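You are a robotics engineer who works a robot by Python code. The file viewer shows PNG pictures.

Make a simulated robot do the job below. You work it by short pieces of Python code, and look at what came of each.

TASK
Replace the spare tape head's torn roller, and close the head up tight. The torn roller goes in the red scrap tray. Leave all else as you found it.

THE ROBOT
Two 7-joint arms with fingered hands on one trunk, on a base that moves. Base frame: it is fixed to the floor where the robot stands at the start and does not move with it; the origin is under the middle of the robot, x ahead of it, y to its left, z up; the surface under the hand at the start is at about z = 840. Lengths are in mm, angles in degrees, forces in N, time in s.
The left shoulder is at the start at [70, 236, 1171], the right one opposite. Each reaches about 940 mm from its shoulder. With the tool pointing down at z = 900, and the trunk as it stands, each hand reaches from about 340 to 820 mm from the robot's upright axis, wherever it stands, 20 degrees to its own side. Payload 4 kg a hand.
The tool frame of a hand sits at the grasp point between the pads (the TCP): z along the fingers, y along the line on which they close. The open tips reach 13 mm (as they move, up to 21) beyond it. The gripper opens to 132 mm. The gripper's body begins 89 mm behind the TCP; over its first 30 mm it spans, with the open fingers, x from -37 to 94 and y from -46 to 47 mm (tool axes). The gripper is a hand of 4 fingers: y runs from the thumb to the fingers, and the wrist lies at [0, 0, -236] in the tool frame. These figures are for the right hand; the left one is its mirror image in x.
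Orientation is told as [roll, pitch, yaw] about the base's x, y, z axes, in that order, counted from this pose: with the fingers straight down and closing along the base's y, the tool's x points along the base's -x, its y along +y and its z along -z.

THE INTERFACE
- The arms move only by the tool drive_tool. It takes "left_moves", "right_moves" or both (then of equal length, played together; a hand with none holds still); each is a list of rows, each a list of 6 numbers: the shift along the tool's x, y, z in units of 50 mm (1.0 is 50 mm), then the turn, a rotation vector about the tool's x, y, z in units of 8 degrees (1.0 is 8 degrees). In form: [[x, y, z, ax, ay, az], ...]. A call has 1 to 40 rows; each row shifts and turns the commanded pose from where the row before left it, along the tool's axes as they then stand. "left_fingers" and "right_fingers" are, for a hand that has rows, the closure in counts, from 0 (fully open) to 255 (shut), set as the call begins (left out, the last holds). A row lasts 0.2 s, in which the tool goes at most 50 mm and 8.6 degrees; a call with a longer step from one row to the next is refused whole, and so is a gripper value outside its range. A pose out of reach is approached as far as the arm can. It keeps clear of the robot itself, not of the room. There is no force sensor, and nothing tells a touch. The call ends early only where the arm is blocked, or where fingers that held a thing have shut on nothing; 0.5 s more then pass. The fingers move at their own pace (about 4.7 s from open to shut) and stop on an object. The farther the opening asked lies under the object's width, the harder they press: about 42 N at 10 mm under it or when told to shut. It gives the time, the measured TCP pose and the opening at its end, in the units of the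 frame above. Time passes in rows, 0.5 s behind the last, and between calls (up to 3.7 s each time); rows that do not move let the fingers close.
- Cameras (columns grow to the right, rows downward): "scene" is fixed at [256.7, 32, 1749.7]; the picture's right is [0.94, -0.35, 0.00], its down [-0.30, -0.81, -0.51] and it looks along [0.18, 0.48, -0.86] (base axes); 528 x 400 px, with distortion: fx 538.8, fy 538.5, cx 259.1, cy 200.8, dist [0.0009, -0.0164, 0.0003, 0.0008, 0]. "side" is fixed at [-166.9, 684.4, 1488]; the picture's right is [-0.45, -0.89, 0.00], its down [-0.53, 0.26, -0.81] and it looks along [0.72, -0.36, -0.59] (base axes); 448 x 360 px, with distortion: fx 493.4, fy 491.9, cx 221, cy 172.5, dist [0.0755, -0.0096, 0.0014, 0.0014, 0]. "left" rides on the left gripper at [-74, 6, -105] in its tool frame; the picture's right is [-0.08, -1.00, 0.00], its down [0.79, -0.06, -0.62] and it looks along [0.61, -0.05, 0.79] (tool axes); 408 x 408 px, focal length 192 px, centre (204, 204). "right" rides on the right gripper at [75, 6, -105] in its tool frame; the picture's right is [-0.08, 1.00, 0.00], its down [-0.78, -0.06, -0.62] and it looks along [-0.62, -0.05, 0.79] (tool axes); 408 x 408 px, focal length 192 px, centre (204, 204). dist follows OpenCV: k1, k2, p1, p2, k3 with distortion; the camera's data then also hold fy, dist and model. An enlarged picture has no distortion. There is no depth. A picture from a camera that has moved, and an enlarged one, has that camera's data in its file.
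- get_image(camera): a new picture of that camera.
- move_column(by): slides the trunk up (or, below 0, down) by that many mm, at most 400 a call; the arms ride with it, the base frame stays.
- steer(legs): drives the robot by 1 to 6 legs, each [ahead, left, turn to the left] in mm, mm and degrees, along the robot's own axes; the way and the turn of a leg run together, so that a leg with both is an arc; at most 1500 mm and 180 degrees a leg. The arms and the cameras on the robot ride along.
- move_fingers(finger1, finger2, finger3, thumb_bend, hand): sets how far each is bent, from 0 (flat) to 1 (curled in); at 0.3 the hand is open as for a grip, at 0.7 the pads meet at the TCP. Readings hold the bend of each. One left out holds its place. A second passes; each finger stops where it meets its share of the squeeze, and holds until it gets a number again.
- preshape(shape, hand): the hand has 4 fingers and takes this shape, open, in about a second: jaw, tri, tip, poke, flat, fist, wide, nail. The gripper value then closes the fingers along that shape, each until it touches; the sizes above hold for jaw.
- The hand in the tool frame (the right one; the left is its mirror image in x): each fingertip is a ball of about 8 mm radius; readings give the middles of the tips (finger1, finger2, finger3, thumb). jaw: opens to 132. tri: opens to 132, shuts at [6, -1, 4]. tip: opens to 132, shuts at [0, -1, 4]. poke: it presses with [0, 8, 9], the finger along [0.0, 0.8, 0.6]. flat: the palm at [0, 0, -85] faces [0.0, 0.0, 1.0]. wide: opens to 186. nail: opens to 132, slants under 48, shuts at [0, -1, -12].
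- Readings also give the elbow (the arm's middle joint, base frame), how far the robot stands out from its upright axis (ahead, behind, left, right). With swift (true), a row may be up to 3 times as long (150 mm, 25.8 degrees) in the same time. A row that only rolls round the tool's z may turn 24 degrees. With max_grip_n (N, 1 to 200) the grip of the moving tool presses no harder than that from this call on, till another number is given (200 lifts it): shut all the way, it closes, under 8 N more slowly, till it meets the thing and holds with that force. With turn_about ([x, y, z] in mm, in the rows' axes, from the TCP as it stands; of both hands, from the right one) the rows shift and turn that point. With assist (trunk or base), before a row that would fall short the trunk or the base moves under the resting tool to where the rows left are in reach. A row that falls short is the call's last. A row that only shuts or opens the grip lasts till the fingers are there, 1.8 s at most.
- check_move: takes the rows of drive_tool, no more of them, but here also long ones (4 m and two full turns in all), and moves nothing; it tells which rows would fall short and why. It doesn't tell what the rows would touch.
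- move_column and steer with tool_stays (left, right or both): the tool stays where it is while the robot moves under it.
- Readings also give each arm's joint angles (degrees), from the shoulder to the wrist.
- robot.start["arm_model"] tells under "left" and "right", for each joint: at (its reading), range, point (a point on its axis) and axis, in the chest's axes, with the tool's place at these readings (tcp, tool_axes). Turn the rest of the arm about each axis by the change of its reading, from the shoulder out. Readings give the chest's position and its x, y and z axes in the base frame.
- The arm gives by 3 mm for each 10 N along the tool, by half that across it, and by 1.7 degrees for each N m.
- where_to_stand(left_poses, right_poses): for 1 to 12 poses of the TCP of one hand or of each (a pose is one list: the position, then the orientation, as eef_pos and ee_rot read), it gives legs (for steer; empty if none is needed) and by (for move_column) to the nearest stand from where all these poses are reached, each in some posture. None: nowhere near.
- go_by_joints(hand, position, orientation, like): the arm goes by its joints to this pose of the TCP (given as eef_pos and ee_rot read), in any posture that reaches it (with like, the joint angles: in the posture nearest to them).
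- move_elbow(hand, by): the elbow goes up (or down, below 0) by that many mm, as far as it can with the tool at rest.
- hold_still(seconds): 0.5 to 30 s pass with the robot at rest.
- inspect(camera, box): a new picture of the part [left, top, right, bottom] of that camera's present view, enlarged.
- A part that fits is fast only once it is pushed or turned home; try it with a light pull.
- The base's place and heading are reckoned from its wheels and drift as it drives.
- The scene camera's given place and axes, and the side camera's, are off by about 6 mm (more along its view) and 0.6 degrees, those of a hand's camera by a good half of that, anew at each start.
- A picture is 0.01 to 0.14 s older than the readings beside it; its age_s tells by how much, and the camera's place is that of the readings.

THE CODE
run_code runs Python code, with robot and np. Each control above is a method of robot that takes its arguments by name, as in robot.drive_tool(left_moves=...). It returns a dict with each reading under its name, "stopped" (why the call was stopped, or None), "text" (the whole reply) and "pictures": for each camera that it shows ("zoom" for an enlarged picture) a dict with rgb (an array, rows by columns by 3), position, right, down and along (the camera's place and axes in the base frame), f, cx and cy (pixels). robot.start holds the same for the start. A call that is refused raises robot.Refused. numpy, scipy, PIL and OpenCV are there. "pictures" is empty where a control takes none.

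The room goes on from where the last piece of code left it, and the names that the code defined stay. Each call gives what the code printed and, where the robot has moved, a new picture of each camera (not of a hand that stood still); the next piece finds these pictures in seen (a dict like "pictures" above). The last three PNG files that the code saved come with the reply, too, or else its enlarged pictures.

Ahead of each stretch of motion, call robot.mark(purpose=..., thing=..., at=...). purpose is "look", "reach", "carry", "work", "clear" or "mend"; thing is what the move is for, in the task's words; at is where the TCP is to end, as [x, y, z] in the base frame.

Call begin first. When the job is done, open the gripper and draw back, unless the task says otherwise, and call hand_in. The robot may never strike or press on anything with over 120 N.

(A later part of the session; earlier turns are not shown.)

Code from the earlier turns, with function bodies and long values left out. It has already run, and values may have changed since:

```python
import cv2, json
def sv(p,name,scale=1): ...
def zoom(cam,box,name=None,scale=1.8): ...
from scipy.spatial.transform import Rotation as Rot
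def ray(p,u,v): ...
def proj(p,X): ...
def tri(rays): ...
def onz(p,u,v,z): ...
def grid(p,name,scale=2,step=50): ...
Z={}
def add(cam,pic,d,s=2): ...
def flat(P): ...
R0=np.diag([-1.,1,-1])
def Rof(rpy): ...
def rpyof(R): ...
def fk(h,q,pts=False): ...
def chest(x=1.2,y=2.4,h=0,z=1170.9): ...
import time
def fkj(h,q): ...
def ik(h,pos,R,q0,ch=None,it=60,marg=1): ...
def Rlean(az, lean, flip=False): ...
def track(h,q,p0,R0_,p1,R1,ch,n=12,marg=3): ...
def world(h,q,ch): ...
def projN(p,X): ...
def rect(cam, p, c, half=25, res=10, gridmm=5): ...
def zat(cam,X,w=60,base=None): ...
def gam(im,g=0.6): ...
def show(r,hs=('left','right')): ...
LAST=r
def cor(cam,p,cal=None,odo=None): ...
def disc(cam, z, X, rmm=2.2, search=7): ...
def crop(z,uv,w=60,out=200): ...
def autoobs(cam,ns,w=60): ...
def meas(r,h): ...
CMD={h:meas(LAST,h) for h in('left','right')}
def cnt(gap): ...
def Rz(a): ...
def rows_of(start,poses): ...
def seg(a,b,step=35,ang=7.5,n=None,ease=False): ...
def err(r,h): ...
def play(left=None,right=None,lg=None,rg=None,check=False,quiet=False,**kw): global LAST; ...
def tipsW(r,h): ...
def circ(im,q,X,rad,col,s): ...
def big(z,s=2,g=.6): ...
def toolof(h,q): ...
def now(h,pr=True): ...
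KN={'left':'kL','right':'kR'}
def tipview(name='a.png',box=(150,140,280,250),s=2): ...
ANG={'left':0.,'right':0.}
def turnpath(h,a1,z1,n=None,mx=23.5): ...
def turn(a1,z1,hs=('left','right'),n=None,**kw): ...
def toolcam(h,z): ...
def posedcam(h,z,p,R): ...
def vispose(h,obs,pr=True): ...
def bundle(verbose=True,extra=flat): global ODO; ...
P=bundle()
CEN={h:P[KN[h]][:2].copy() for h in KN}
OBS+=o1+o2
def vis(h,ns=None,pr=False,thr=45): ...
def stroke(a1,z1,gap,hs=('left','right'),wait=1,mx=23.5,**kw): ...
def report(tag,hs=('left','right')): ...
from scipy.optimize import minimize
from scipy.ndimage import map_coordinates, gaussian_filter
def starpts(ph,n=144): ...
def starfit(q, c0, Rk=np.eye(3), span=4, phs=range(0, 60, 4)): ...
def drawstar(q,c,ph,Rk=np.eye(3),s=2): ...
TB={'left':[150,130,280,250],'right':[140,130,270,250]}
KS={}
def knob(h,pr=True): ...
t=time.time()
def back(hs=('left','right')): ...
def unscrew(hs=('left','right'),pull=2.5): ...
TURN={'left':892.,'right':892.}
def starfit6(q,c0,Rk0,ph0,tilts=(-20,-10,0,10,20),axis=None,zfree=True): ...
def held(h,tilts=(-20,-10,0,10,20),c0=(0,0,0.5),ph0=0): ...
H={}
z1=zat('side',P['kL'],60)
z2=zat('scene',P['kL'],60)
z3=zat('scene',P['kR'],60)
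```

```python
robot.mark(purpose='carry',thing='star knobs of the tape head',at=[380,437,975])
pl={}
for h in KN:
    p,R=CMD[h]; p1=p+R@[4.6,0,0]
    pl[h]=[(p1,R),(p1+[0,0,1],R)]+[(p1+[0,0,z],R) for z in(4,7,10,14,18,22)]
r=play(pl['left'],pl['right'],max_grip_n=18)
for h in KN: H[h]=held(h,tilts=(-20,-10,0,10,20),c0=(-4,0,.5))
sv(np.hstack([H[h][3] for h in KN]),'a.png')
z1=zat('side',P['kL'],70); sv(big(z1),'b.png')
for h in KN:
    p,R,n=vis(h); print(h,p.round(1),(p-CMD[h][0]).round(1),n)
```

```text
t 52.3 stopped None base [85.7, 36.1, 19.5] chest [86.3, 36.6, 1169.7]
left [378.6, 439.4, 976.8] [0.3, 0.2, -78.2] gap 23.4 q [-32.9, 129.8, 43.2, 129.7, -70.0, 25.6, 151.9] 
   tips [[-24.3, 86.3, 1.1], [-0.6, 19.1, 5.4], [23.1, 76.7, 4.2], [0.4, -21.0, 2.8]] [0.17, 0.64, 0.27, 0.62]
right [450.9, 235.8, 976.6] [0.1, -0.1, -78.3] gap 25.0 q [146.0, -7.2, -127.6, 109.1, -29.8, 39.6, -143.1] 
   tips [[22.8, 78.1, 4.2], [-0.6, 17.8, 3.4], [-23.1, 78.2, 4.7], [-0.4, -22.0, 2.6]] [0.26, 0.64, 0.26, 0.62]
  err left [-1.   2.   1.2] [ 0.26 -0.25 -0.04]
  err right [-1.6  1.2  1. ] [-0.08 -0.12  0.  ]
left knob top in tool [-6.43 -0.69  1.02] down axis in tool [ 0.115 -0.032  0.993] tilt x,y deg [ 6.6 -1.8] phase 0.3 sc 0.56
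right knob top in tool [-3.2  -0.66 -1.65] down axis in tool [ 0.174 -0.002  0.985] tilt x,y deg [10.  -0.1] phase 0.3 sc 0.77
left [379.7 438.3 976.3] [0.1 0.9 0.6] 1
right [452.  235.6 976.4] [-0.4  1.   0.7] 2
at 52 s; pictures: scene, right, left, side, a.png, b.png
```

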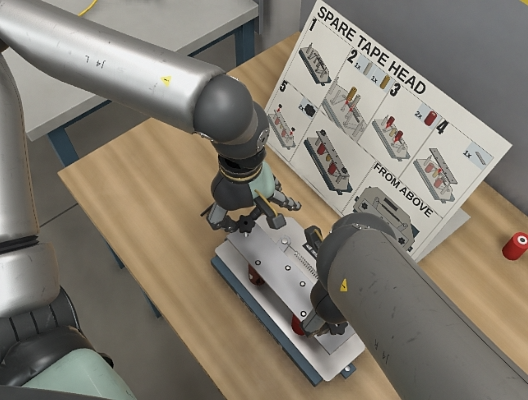

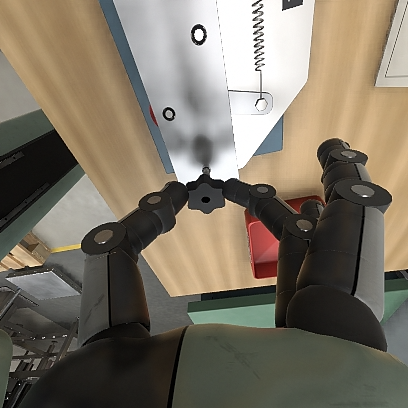

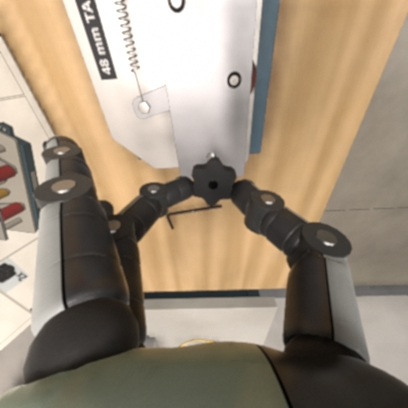

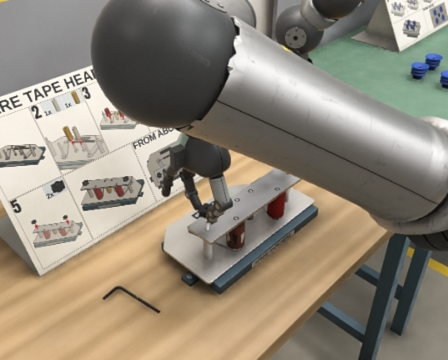

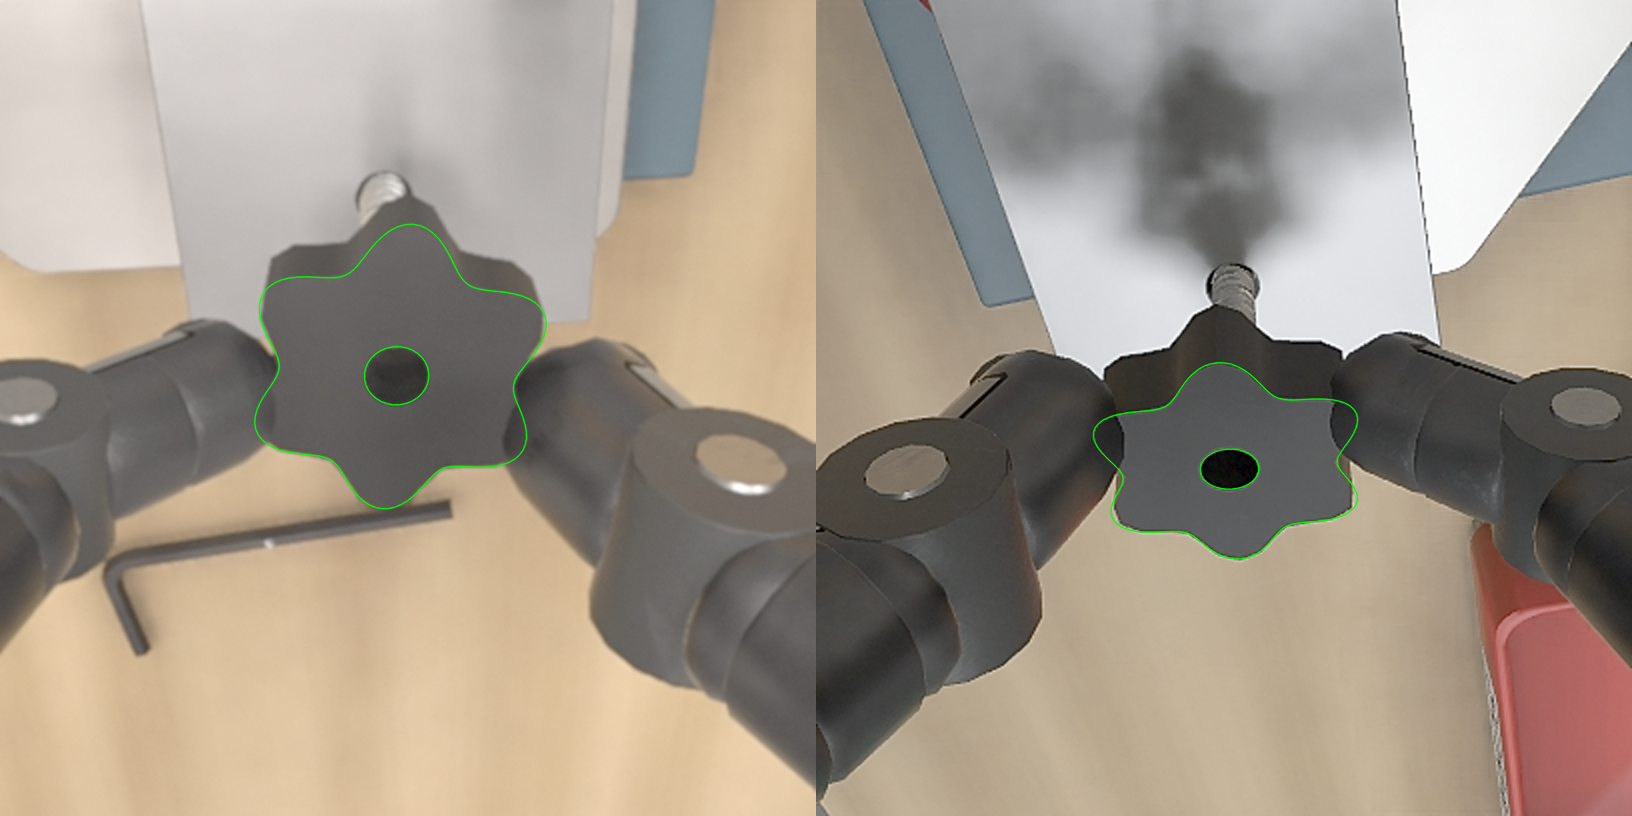

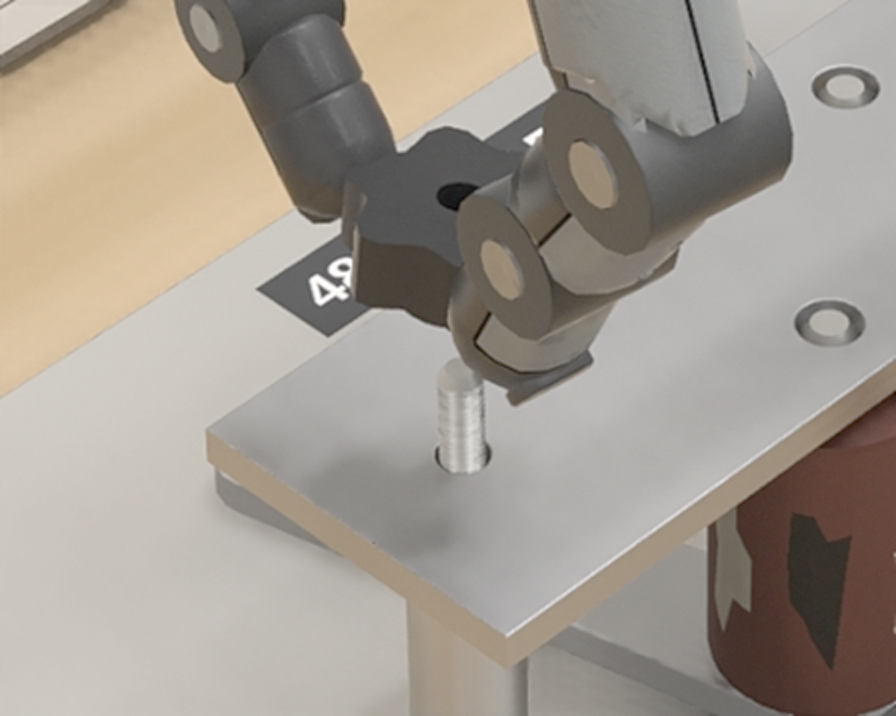

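```python
from scipy.interpolate import PchipInterpolator
C=(P['kL']+P['kR'])/2; tH=(P['kL']-P['kR'])*[1,1,0]; tH/=np.linalg.norm(tH); nH=np.array([tH[1],-tH[0],0]); AZ=np.degrees(np.arctan2(nH[1],nH[0])); print(C,AZ)
def HW(n,t,z): return np.r_[(C+n*nH+t*tH)[:2],z]
def WH(X): X=np.array(X); return np.stack([(X-C)@nH,(X-C)@tH,X[...,2]],-1)
def path(start,keys):
    # keys: (row, pos or None, R or None); smooth through them
    kp=[(0,start[0])]+[(k,np.array(p,float)) for k,p,R in keys if p is not None]; kr=[(0,start[1])]+[(k,R) for k,p,R in keys if R is not None]
    N=max(k for k,_,_ in keys)
    f=PchipInterpolator([-1]+[k for k,_ in kp]+[N+1],[kp[0][1]]+[p for _,p in kp]+[kp[-1][1]])
    out=[]
    for i in range(1,N+1):
        R=kr[-1][1]
        for (a,Ra),(b,Rb) in zip(kr,kr[1:]):
            if a<i<=b: R=Ra@Rot.from_rotvec(Rot.from_matrix(Ra.T@Rb).as_rotvec()*(i-a)/(b-a)).as_matrix()
        out.append((f(i),R))
    return out
def tipprint(pl,tips):
    for p,R in pl: print(WH(p).round(0),' | '.join(str(x) for x in WH(p+np.array(tips)@R.T).round(0)))
PARK={'left':HW(-100,215,857),'right':HW(-80,-230,857)}; PYAW={'left':200,'right':240}
pl={}
pl['left']=path(CMD['left'],[(6,HW(-90,205,940),None),(10,PARK['left']+[0,0,14],Rof([0,0,200])),(13,PARK['left'],None)])
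pl['right']=path(CMD['right'],[(6,HW(-72,-218,940),None),(10,PARK['right']+[0,0,14],Rof([0,0,240])),(13,PARK['right'],None)])
for h in KN: print(h); tipprint(pl[h],LAST[h+'_fingertips'])
play(pl['left'],pl['right'],check=True)
print({k:WH(v).round(1) for k,v in P.items() if k[0]!='t'})
```

```text
[416.94600481 331.51198106 946.89599969] 19.770807650166354
left
[ -6. 119. 974.] [ 71.  71. 973.] | [ 13. 113. 969.] | [ 75. 120. 970.] | [-26. 125. 971.]
[-21. 135. 970.] [ 48.  77. 969.] | [ -4. 126. 965.] | [ 58. 124. 966.] | [-40. 144. 968.]
[-42. 156. 965.] [ 18.  89. 964.] | [-26. 145. 959.] | [ 35. 134. 960.] | [-59. 167. 962.]
[-63. 177. 957.] [-13. 103. 956.] | [-49. 164. 952.] | [ 10. 145. 953.] | [-79. 191. 955.]
[-80. 195. 949.] [-42. 114. 948.] | [-68. 181. 944.] | [-13. 153. 945.] | [-94. 211. 946.]
[-90. 205. 940.] [-63. 119. 939.] | [-80. 189. 935.] | [-29. 153. 936.] | [-101.  223.  937.]
[-94. 209. 925.] [-80. 120. 924.] | [-86. 191. 920.] | [-41. 149. 921.] | [-102.  228.  923.]
[-97. 212. 905.] [-96. 122. 903.] | [-92. 194. 899.] | [-53. 145. 900.] | [-103.  232.  902.]
[-99. 214. 884.] [-111.  125.  883.] | [-97. 195. 879.] | [-65. 142. 880.] | [-102.  235.  881.]
[-100.  215.  871.] [-124.  129.  870.] | [-101.  196.  866.] | [-77. 138. 867.] | [-100.  236.  868.]
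[-100.  215.  864.] [-124.  129.  863.] | [-101.  196.  859.] | [-77. 138. 860.] | [-100.  236.  861.]
[-100.  215.  859.] [-124.  129.  858.] | [-101.  196.  854.] | [-77. 138. 855.] | [-100.  236.  856.]
[-100.  215.  857.] [-124.  129.  856.] | [-101.  196.  852.] | [-77. 138. 853.] | [-100.  236.  854.]
right
[  -4. -111.  974.] [  77. -105.  970.] | [  13. -115.  971.] | [  67. -150.  970.] | [ -26. -107.  972.]
[ -17. -131.  970.] [  65. -131.  966.] | [   0. -136.  967.] | [  52. -175.  966.] | [ -38. -125.  968.]
[ -33. -157.  965.] [  48. -163.  960.] | [ -17. -164.  961.] | [  32. -206.  960.] | [ -54. -150.  962.]
[ -50. -184.  957.] [  30. -196.  953.] | [ -34. -192.  954.] | [  11. -238.  953.] | [ -70. -175.  955.]
[ -64. -206.  949.] [  15. -224.  945.] | [ -49. -215.  946.] | [  -7. -264.  944.] | [ -84. -196.  946.]
[ -72. -218.  940.] [   6. -242.  936.] | [ -57. -228.  937.] | [ -19. -280.  935.] | [ -91. -206.  937.]
[ -75. -223.  925.] [   1. -252.  921.] | [ -61. -234.  922.] | [ -27. -288.  921.] | [ -93. -210.  923.]
[ -78. -226.  905.] [  -4. -261.  900.] | [ -65. -239.  901.] | [ -34. -296.  900.] | [ -94. -212.  902.]
[ -79. -229.  884.] [  -8. -269.  880.] | [ -67. -242.  881.] | [ -41. -301.  879.] | [ -95. -214.  881.]
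[ -80. -230.  871.] [ -12. -275.  867.] | [ -69. -244.  868.] | [ -47. -305.  866.] | [ -95. -213.  868.]
[ -80. -230.  864.] [ -12. -275.  860.] | [ -69. -244.  861.] | [ -47. -305.  859.] | [ -95. -213.  862.]
[ -80. -230.  859.] [ -12. -275.  855.] | [ -69. -244.  856.] | [ -47. -305.  854.] | [ -95. -213.  856.]
[ -80. -230.  857.] [ -12. -275.  853.] | [ -69. -244.  854.] | [ -47. -305.  852.] | [ -95. -213.  854.]
every row is in reach
left fingertips at the last pose, as now bent (base frame): [[257.0, 412.0, 857.0], [256.0, 483.0, 853.0], [297.0, 436.0, 854.0], [242.0, 521.0, 855.0]]
right fingertips at the last pose, as now bent (base frame): [[498.0, 69.0, 855.0], [434.0, 79.0, 855.0], [475.0, 29.0, 855.0], [400.0, 99.0, 856.0]]
{'bL': array([ 62.7,  78.8, 875.6]), 'bR': array([ 62.4, -79. , 875.9]), 'baseLn': array([-59. , 137.9, 860.2]), 'cLf': array([ 27.4, 127.6, 931.4]), 'cLn': array([-27.8, 127.1, 931.4]), 'cRf': array([  28.2, -127.6,  931.3]), 'cRn': array([ -27.9, -127.3,  931.6]), 'kL': array([  0. , 107.8, 946.9]), 'kR': array([   0. , -107.8,  946.9]), 'key5': array([ 32.3, 238.5, 846.3]), 'lab1': array([ 99.3,  54.3, 866.6]), 'lab2': array([ 83.7,  54.4, 866.2]), 'lab3': array([ 84.5, -15.5, 866.1]), 'lab4': array([ 99.3, -15.4, 866.3]), 'lug': array([1.000e-01, 1.517e+02, 8.519e+02]), 'new': array([ 378.9, -190.3,  893.5]), 'p1': array([-16.9,  55.9, 931.7]), 'p2': array([ 14.9,  18. , 931.7]), 'p3': array([ 14.9, -18. , 931.7]), 'p4': array([-17. , -55.8, 931.8])}
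at 52 s; pictures: scene, side
```

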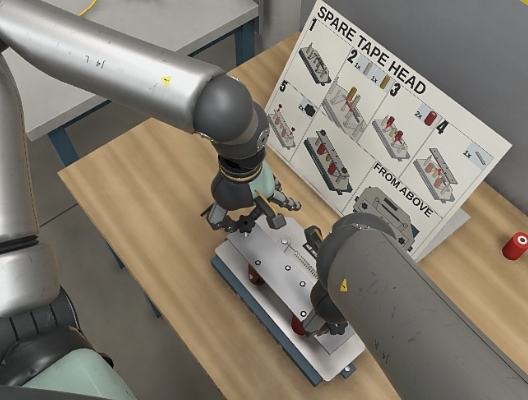

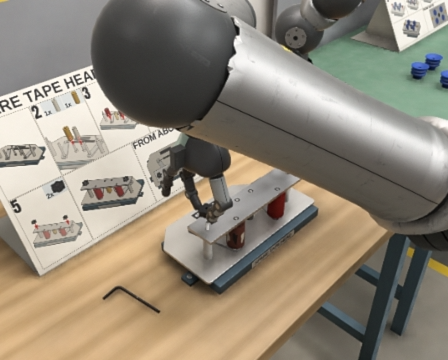

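```python
PARK={'left':HW(-106,220,856.3),'right':HW(-80,-230,856.3)}
pl['left']=path(CMD['left'],[(6,HW(-96,210,942),None),(10,PARK['left']+[0,0,14],Rof([0,0,200])),(13,PARK['left'],None)])
pl['right']=path(CMD['right'],[(6,HW(-72,-218,940),None),(10,PARK['right']+[0,0,14],Rof([0,0,240])),(13,PARK['right'],None)])
robot.mark(purpose='carry',thing='star knobs of the tape head',at=[float(v) for v in PARK['left'].round(0)])
r=play(pl['left'],pl['right'])
for h in KN: now(h); H[h]=held(h,tilts=(-10,0,10),c0=(-4,0,.5))
sv(np.hstack([H[h][3] for h in KN]),'a.png')
z1=zat('scene',PARK['left'],70);z2=zat('scene',PARK['right'],70); sv(np.hstack([big(z1,1.5),big(z2,1.5)]),'b.png')
```

```text
t 55.2 stopped None base [85.7, 36.1, 19.5] chest [86.2, 36.5, 1170.1]
left [242.9, 504.6, 858.3] [-0.2, 0.2, -159.8] gap 22.9 q [-5.6, 110.5, -6.9, 141.6, -66.4, 2.6, 52.7] 
   tips [[-24.3, 86.3, 1.1], [-0.6, 19.1, 5.4], [23.1, 76.7, 4.2], [0.4, -21.0, 2.8]] [0.17, 0.64, 0.27, 0.63]
right [418.9, 88.2, 858.5] [0.1, -0.2, -119.9] gap 25.0 q [130.8, 7.5, -130.4, 135.6, -39.9, 8.6, -103.8] 
   tips [[22.8, 78.1, 4.2], [-0.6, 17.8, 3.4], [-23.1, 78.2, 4.7], [-0.4, -22.0, 2.6]] [0.27, 0.64, 0.26, 0.62]
  err left [0.1 1.9 2. ] [ 0.26 -0.12  0.2 ]
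  err right [-0.6  0.2  2.2] [-0.22  0.01  0.1 ]
now left [242.7 504.1 858. ] [-2.0000e-01  1.4000e-01 -1.5976e+02] err [-0.   1.4  1.7] [ 0.24 -0.06  0.24] pic-read [-0.3 -1.  -0.6]
left knob top in tool [-6.88 -0.8   0.04] down axis in tool [ 0.032 -0.032  0.999] tilt x,y deg [ 1.8 -1.8] phase 0.6 sc 0.50
now right [419.9  87.9 858.3] [ 1.1000e-01 -2.1000e-01 -1.1983e+02] err [ 0.4 -0.1  2. ] [-0.24  0.01  0.17] pic-read [ 2.  -0.6 -0.3]
right knob top in tool [-3.5  -0.67 -1.47] down axis in tool [0.132 0.001 0.991] tilt x,y deg [7.6 0.1] phase 0.8 sc 0.58
Traceback (most recent call last):
  File "code33", line 9, in <module>
    z1=zat('scene',PARK['left'],70);z2=zat('scene',PARK['right'],70); sv(np.hstack([big(z1,1.5),big(z2,1.5)]),'b.png')
                                       ~~~^^^^^^^^^^^^^^^^^^^^^^^^^^
  File "code13", line 27, in zat
    return robot.inspect(camera=cam,box=box)['pictures']['zoom']
           ~~~~~~~~~~~~~^^^^^^^^^^^^^^^^^^^^
Refused: 415 is not a number from 0 to 400
at 55 s; pictures: scene, right, left, side, a.png
```

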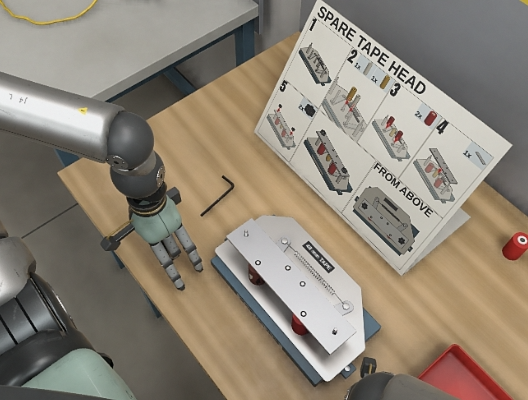

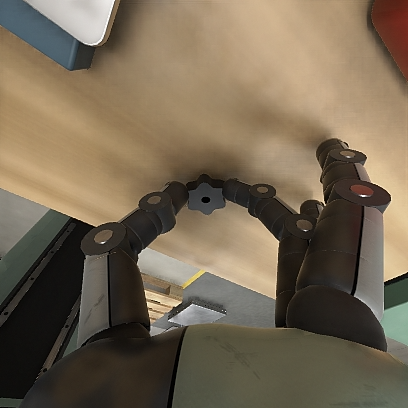

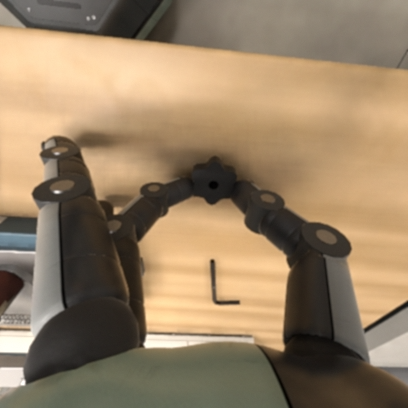

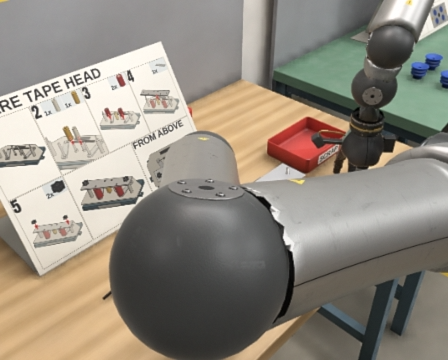

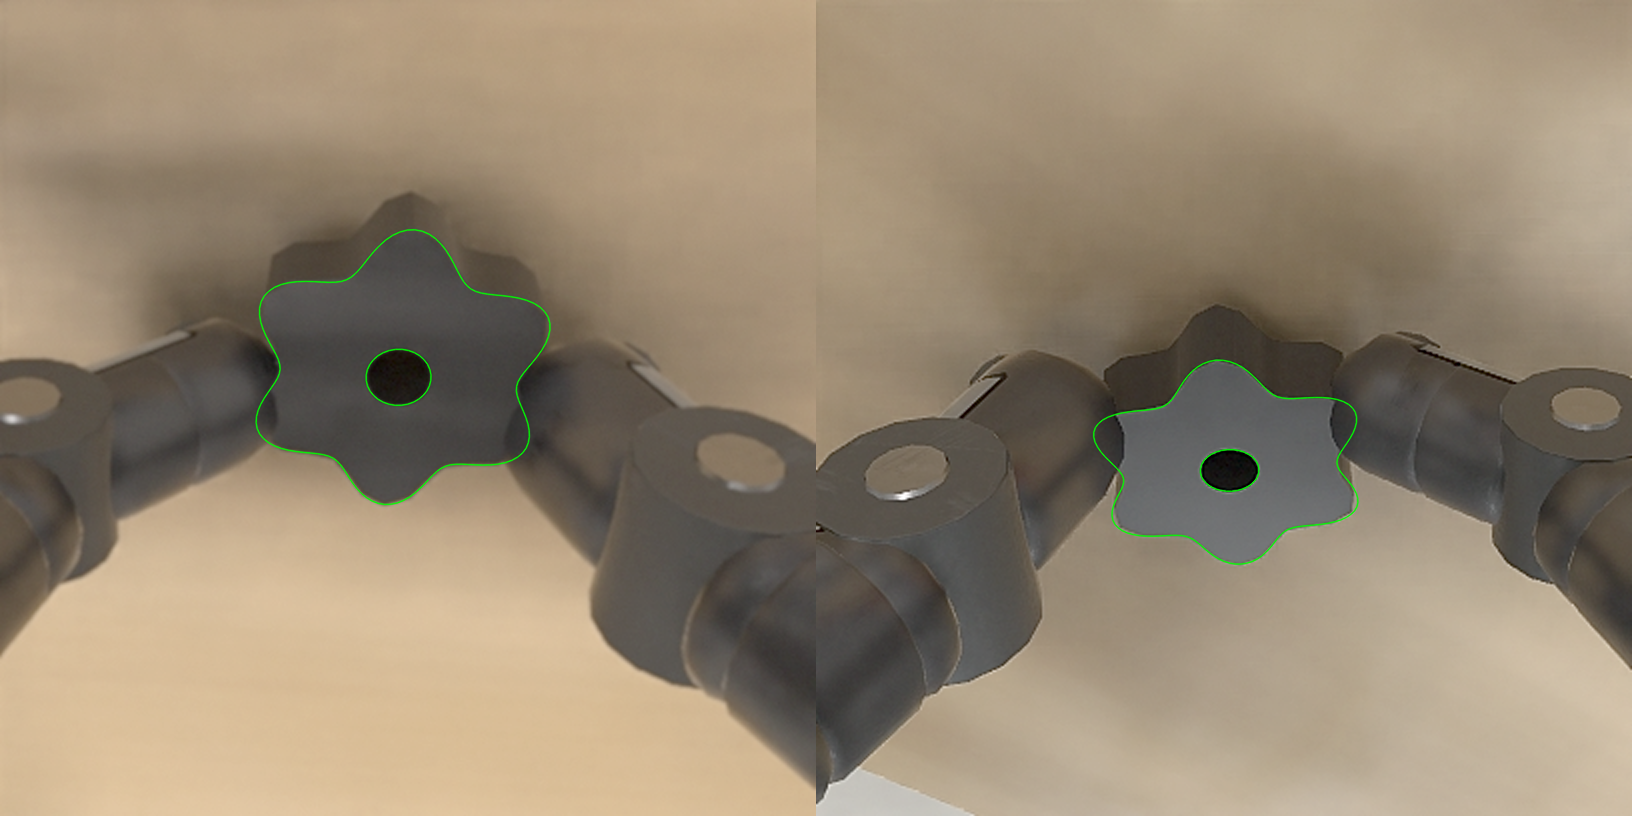

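```python
robot.mark(purpose='clear',thing='star knobs of the tape head',at=[float(v) for v in (PARK['left']+[0,0,32]).round(0)])
pl={h:[CMD[h]]*2+[(CMD[h][0]+[0,0,z],CMD[h][1]) for z in(8,20,32)] for h in KN}
r=play(pl['left'],pl['right'],lg=44,rg=44,max_grip_n=200)
KP={}
def parked(h,c0,ztop=857.0,span=4):
    p,R=now(h); base=robot.get_image(camera=h)['pictures'][h]; c0=np.r_[c0[:2],ztop]
    z=zat(h,c0,100,base); q=posedcam(h,z,p,R); c,ph,sc=starfit(q,c0,span=span)
    print(h,'knob at',c.round(1),'lobe angle %.1f'%ph,'sc %.2f'%sc,'in tool',(R.T@(c-p)).round(1)); KP[h]=(c,ph,z,proj(q,c)); return drawstar(q,c,ph)
sv(np.hstack([parked(h,PARK[h]+CMD[h][1]@[-5,0,0]) for h in KN]),'a.png')
```

```text
t 57.7 stopped None base [85.7, 36.1, 19.5] chest [85.8, 36.2, 1170.1]
left [241.6, 504.2, 889.8] [-0.2, 0.2, -159.8] gap 43.4 q [1.4, 113.4, -7.4, 142.9, -67.9, 8.9, 53.7] 
   tips [[-23.0, 102.8, -12.9], [-0.1, 29.6, 4.7], [23.0, 102.0, -11.2], [-0.3, -31.4, 4.0]] [0.01, 0.57, 0.02, 0.57]
right [417.9, 87.7, 889.5] [0.1, -0.2, -119.8] gap 44.3 q [135.1, 9.9, -127.5, 136.5, -41.0, 13.9, -103.3] 
   tips [[22.3, 100.9, -10.6], [-0.7, 29.9, 5.0], [-22.7, 102.3, -12.1], [-0.4, -31.2, 3.1]] [0.02, 0.57, 0.02, 0.57]
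  err left [-1.2  1.5  1.5] [ 0.26 -0.12  0.2 ]
  err right [-1.6 -0.3  1.2] [-0.22  0.01  0.2 ]
now left [241.9 504.4 890.5] [  -0.25    0.19 -159.7 ] err [-0.9  1.7  2.2] [ 0.3  -0.09  0.31] pic-read [0.6 0.4 1.4]
left knob at [235.5 502.8 857. ] lobe angle 21.5 sc 0.56 in tool [-6.7 -0.6 33.5]
now right [418.8  88.7 890.2] [   0.12   -0.21 -119.8 ] err [-0.7  0.7  1.9] [-0.24 -0.    0.2 ] pic-read [1.8 2.1 1.4]
right knob at [416.   84.5 857. ] lobe angle 0.7 sc 0.62 in tool [-4.9 -0.4 33.2]
at 58 s; pictures: scene, right, left, side, a.png
```

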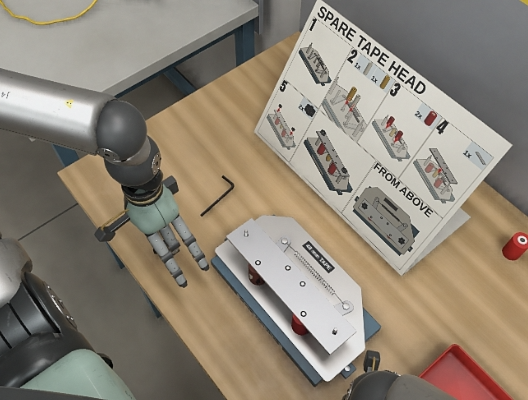

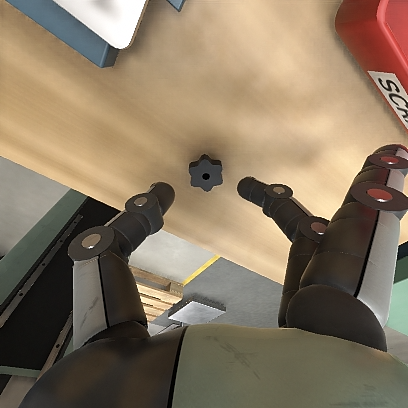

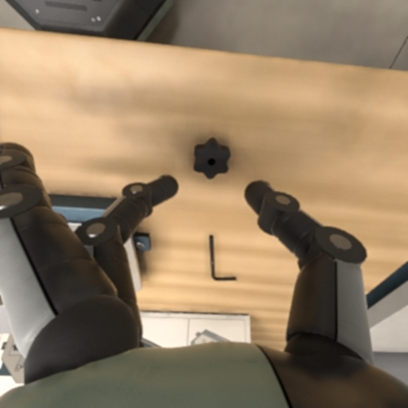

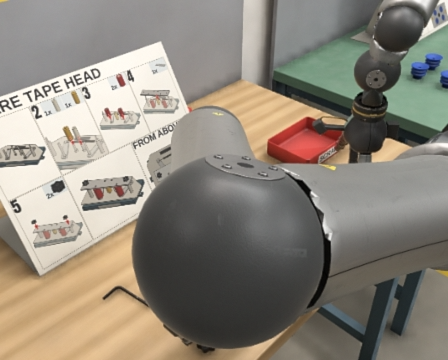

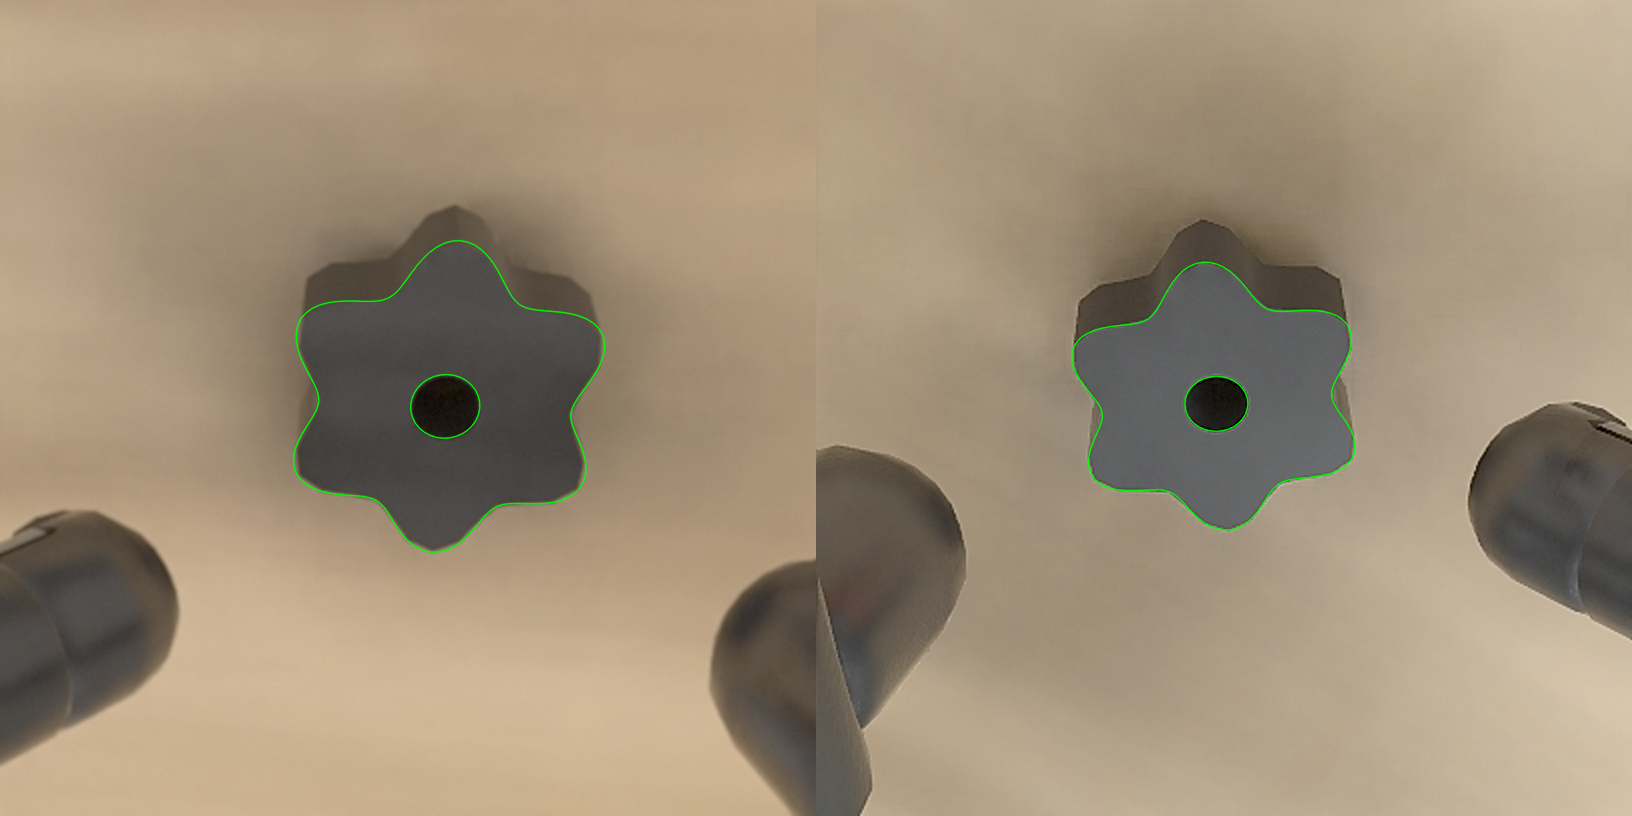

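```python
CMD['left']=(CMD['left'][0]+[-0.3,1.2,1.2],CMD['left'][1])
RP=Rof([0,0,AZ+90])
L=path(CMD['left'],[(4,HW(-95,195,968),None),(12,HW(0,0,972),RP),(14,HW(0,0,955),None)])
tipprint(L,[[-23,74,13],[23,74,13],[0,-76,13]])
play(L,check=True)
```

```text
[-105.  219.  902.] [-137.  148.  889.] | [-92. 143. 889.] | [-95. 294. 889.]
[-103.  213.  928.] [-144.  147.  915.] | [-99. 136. 915.] | [-83. 286. 915.]
[-99. 205. 955.] [-148.  145.  942.] | [-106.  127.  942.] | [-70. 275. 942.]
[-95. 195. 968.] [-152.  142.  955.] | [-112.  119.  955.] | [-57. 261. 955.]
[-88. 179. 969.] [-151.  134.  956.] | [-114.  106.  956.] | [-42. 240. 956.]
[-75. 154. 970.] [-144.  117.  957.] | [-111.   85.  957.] | [-22. 207. 957.]
[-60. 122. 971.] [-133.   95.  958.] | [-105.   59.  958.] | [  0. 168. 958.]
[-43.  88. 971.] [-119.   71.  958.] | [-96.  31. 958.] | [ 22. 126. 958.]
[-27.  55. 972.] [-104.   48.  959.] | [-87.   5. 959.] | [ 43.  84. 959.]
[-13.  27. 972.] [-91.  30. 959.] | [-79. -15. 959.] | [ 60.  47. 959.]
[ -4.   7. 972.] [-80.  20. 959.] | [-74. -25. 959.] | [ 72.  17. 959.]
[  0.   0. 972.] [-74.  23. 959.] | [-74. -23. 959.] | [ 76.  -0. 959.]
[  0.   0. 964.] [-74.  23. 950.] | [-74. -23. 950.] | [ 76.   0. 950.]
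[  0.   0. 955.] [-74.  23. 942.] | [-74. -23. 942.] | [ 76.   0. 942.]
every row is in reach
left fingertips at the last pose, as now bent (base frame): [[312.0, 318.0, 968.0], [388.0, 321.0, 950.0], [328.0, 275.0, 967.0], [446.0, 342.0, 951.0]]
at 58 s; pictures: scene, side
```

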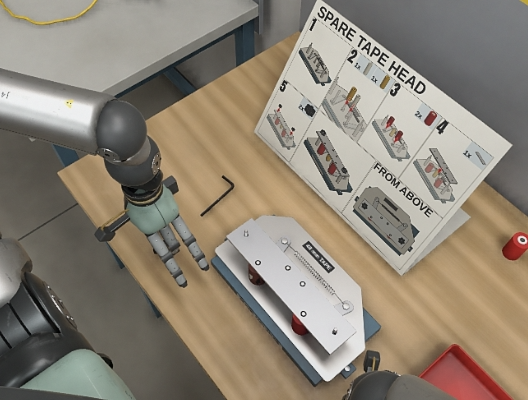

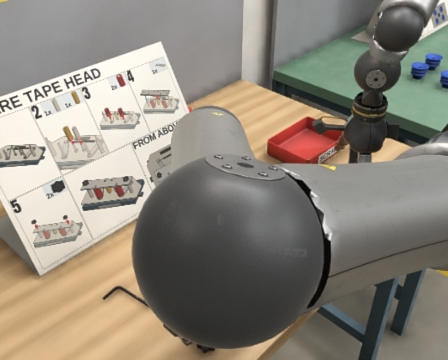

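```python
robot.mark(purpose='reach',thing='top plate of the tape head',at=[417,332,933])
r=robot.preshape(shape='jaw',hand='left'); LAST=r
L=path(CMD['left'],[(4,HW(-95,195,970),None),(12,HW(0,0,970),RP),(15,HW(0,0,944),None)])
r=play(L,lg=72)
def vis(h,ns=None,pr=False,thr=45,keep=False):
    global VO
    ns=ns or (['p1','p2'] if h=='left' else ['p4','p3'])
    base=robot.get_image(camera=h)['pictures'][h]; o=[]
    for n in ns:
        u,v=proj(cor(h,base),P[n])
        if not(6<u<402 and 6<v<402): continue
        z=zat(h,P[n],60,base); uv,Y,sc=disc(h,z,P[n],2.0 if n[0]=='k' else 2.6,search=4)
        if sc>thr: o.append((h,z,n,uv[0],uv[1]))
    p,R=vispose(h,o,pr) if o else now(h,False); VO=o
    return p,R,len(o)
p,R,n=vis('left',['p1','p2','p3','p4'],True); print(WH(p),n); OBS+=VO
z=zoom('left',[90,90,330,270]); sv(big(z,2.5),'a.png')
```

```text
t 62.0 stopped None base [85.7, 36.1, 19.5] chest [86.1, 36.4, 1169.7]
left [417.1, 331.6, 943.8] [-0.1, -0.2, 109.9] gap 72.0 q [-46.2, 145.4, 55.0, 129.8, -62.3, 22.1, -0.1] 
   tips [[-23.3, 43.5, 5.7], [-0.2, 44.4, 5.2], [23.0, 43.0, 5.7], [0.2, -45.6, 3.9]] [0.49, 0.48, 0.48, 0.48]
  err left [ 0.2  0.1 -0.2] [ 0.22 -0.03  0.13]
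vis left [416.7 330.5 944.8] [-1.0000e-02 -2.3000e-01  1.0988e+02] vis-read [ 0.2  -0.44  0.35 -0.02 -0.   -0.05] vis-cmd [-0.3 -1.1  0.8] res [ 0.  0. -0. -0.  0.  0. -0.  0.]
[-6.02789320e-01 -9.01441497e-01  9.44755158e+02] 4
at 62 s; pictures: scene, left, side, a.png
```

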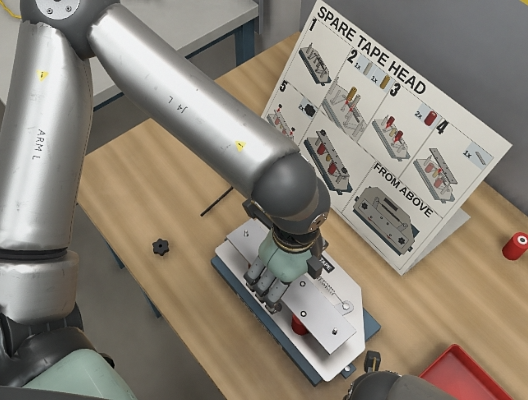

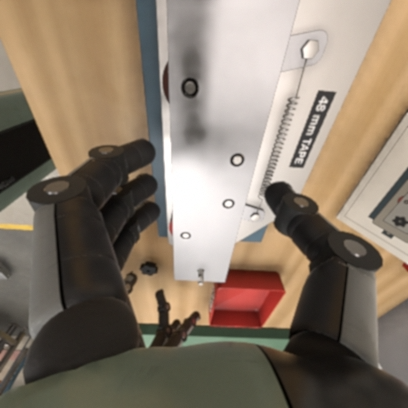

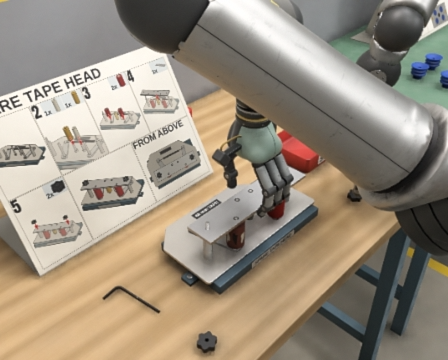

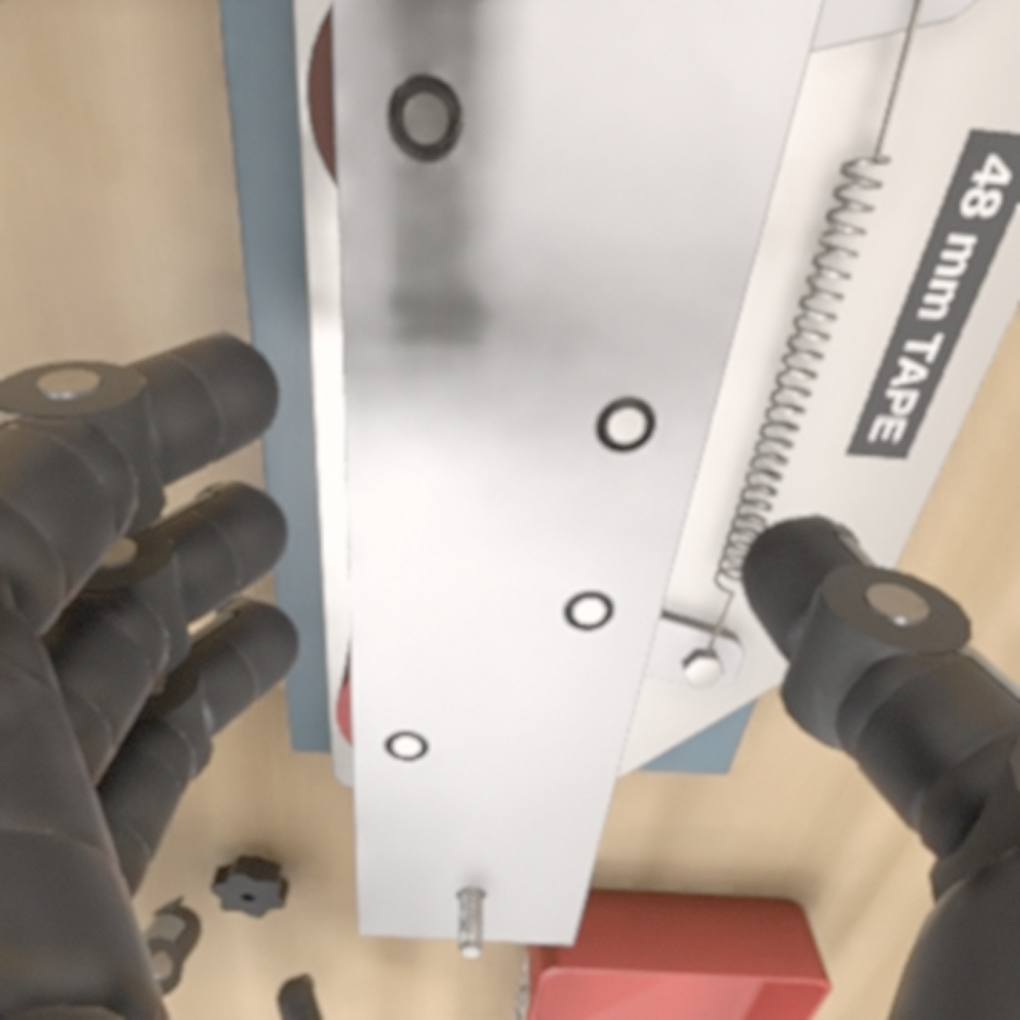

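```python
r=play(seg(CMD['left'],(HW(0.4,0.5,932.0),RP),n=2),quiet=True)
p,R,n=vis('left',['p1','p2','p3','p4'],True); print(WH(p),n)
r=play([CMD['left']]*2,lg=40,max_grip_n=35)
p,R,n=vis('left',['p1','p2','p3','p4'],True); print(WH(p),n); GRASP=(p,R); GCMD=CMD['left']; GOBS=list(VO)
z=zoom('left',[90,70,330,290]); sv(big(z,2.5),'a.png'); Z['l_grasp']=z
z=zat('side',HW(0,0,930),90); sv(big(z),'b.png')
Z['si_grasp']=zoom('side',[180,155,315,255]); Z['sc_grasp']=zoom('scene',[215,205,365,355])
```

```text
vis left [416.1 330.3 932.3] [-7.0000e-02 -2.1000e-01  1.0993e+02] vis-read [ 0.04 -0.16  0.73  0.01 -0.    0.  ] vis-cmd [-1.  -1.8  0.3] res [-0.  0.  0. -0.  0.  0. -0. -0.]
[-1.17668281e+00 -8.57826348e-01  9.32343618e+02] 4
t 64.0 stopped None base [85.7, 36.1, 19.5] chest [86.1, 36.5, 1169.7]
left [416.7, 330.1, 930.5] [-0.1, -0.2, 109.9] gap 50.0 q [-47.6, 145.7, 54.1, 130.0, -61.4, 20.0, 0.2] 
   tips [[-22.6, 33.2, 4.7], [0.2, 32.6, 5.1], [23.4, 32.6, 4.3], [-0.3, -34.4, 3.2]] [0.55, 0.55, 0.55, 0.54]
  err left [-0.5 -2.  -1.5] [ 0.22 -0.03  0.13]
vis left [416.1 330.4 931.9] [-5.000e-02 -1.800e-01  1.099e+02] vis-read [ 0.07 -0.14  0.73 -0.01  0.   -0.03] vis-cmd [-1.1 -1.7 -0.1] res [ 0. -0. -0.  0.  0. -0. -0.  0.]
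[-1.21272427e+00 -7.40195812e-01  9.31851560e+02] 4
at 64 s; pictures: scene, left, side, a.png, b.png
```

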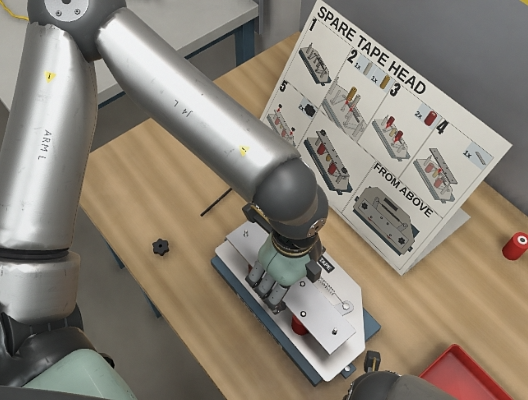

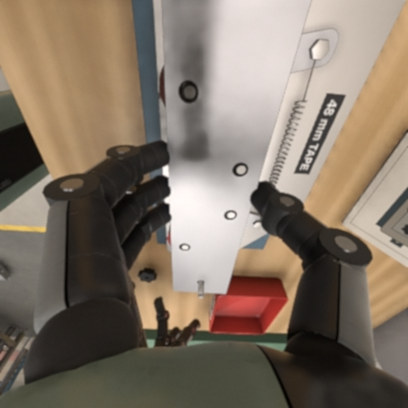

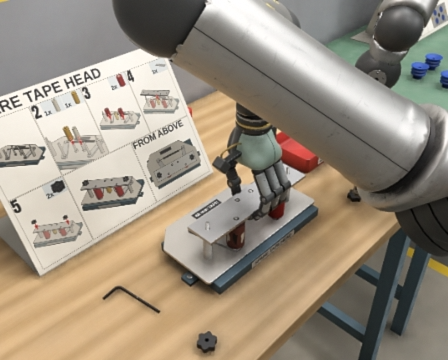

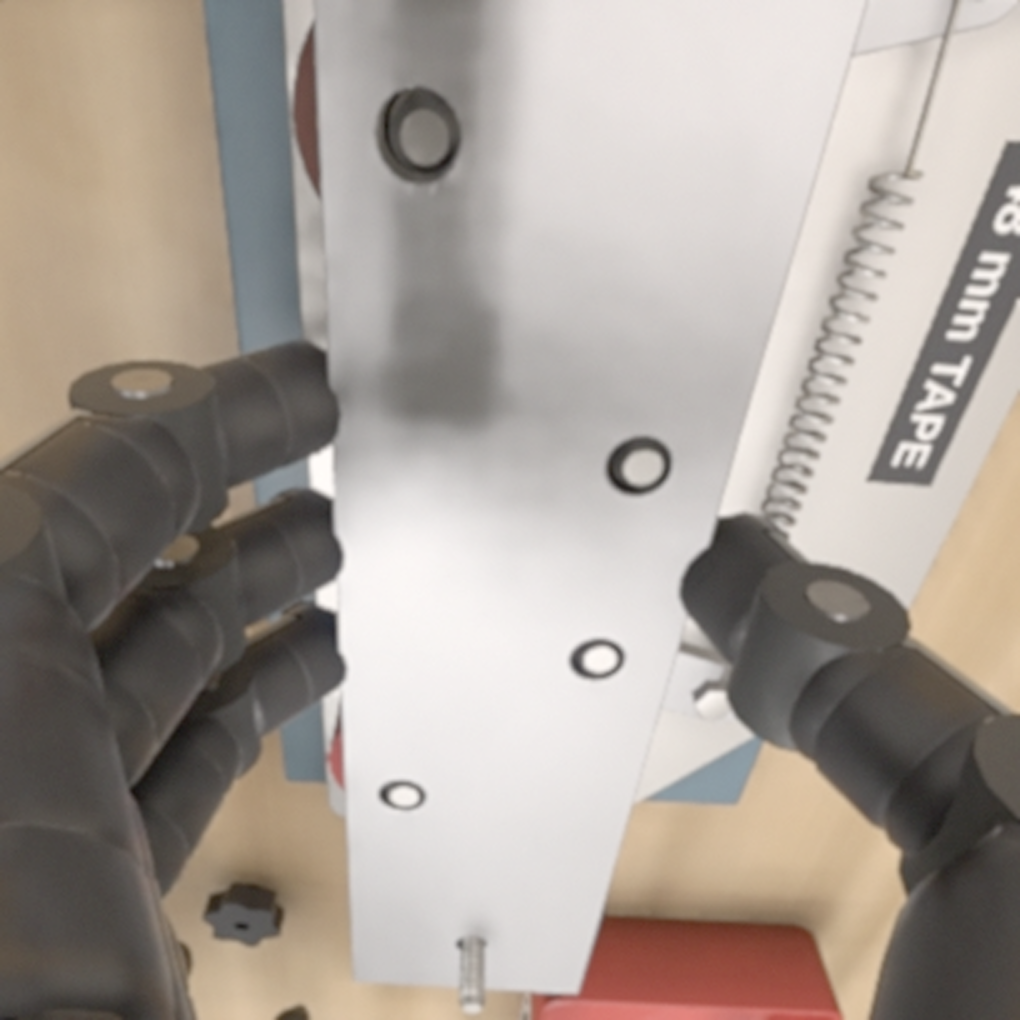

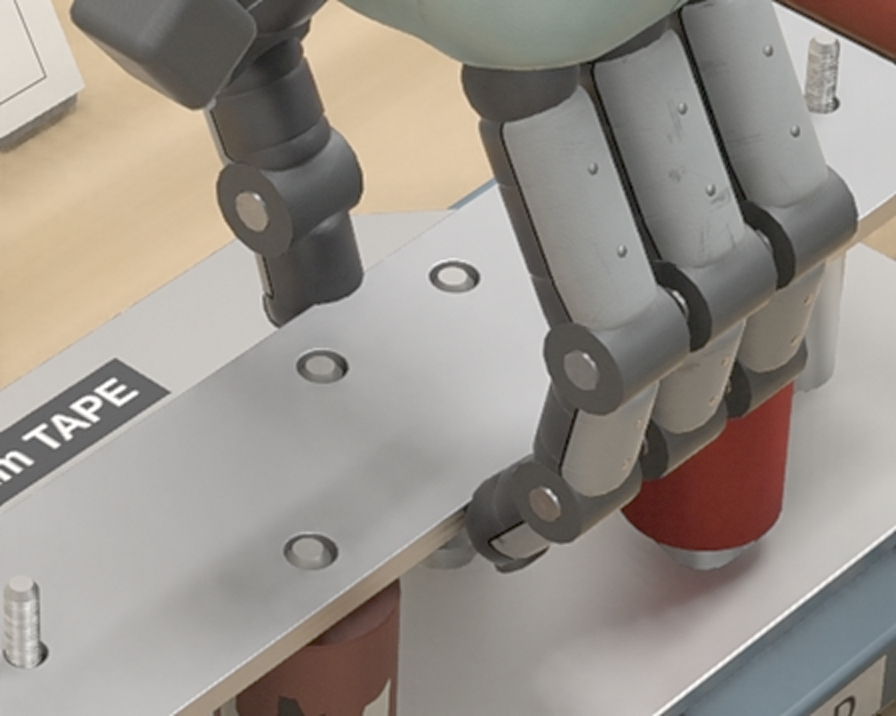

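```python
robot.mark(purpose='carry',thing='top plate of the tape head',at=[417,332,962])
p0=CMD['left'][0]+0.4*nH
r=play([(p0+[0,0,z],RP) for z in(2,5,8,12,16,20,25,30)])
z=zoom('left',[90,70,330,290]); sv(big(z,2.5),'a.png'); Z['l_lift']=z
Z['si_lift']=zoom('side',[180,145,315,245]); Z['sc_lift']=zoom('scene',[215,195,365,355]); sv(big(Z['si_lift'],2.5),'b.png'); sv(big(Z['sc_lift'],2),'c.png')
LIFT=now('left'); LCMD=CMD['left']
```

```text
t 65.9 stopped None base [85.7, 36.1, 19.5] chest [86.0, 36.4, 1169.7]
left [416.7, 331.9, 961.7] [-0.2, -0.2, 109.9] gap 50.2 q [-43.6, 145.1, 55.3, 129.5, -62.8, 24.9, -0.6] 
   tips [[-22.6, 33.2, 4.7], [0.2, 32.6, 5.1], [23.4, 32.6, 4.3], [-0.3, -34.4, 3.2]] [0.55, 0.55, 0.55, 0.54]
  err left [-0.8 -0.4 -0.3] [ 0.26 -0.12  0.13]
now left [417.1 332.2 961.7] [-1.0000e-01 -1.6000e-01  1.0994e+02] err [-0.5 -0.  -0.3] [ 0.18 -0.04  0.17] pic-read [ 0.7  0.7 -0.1]
at 66 s; pictures: scene, left, side, a.png, b.png, c.png
```

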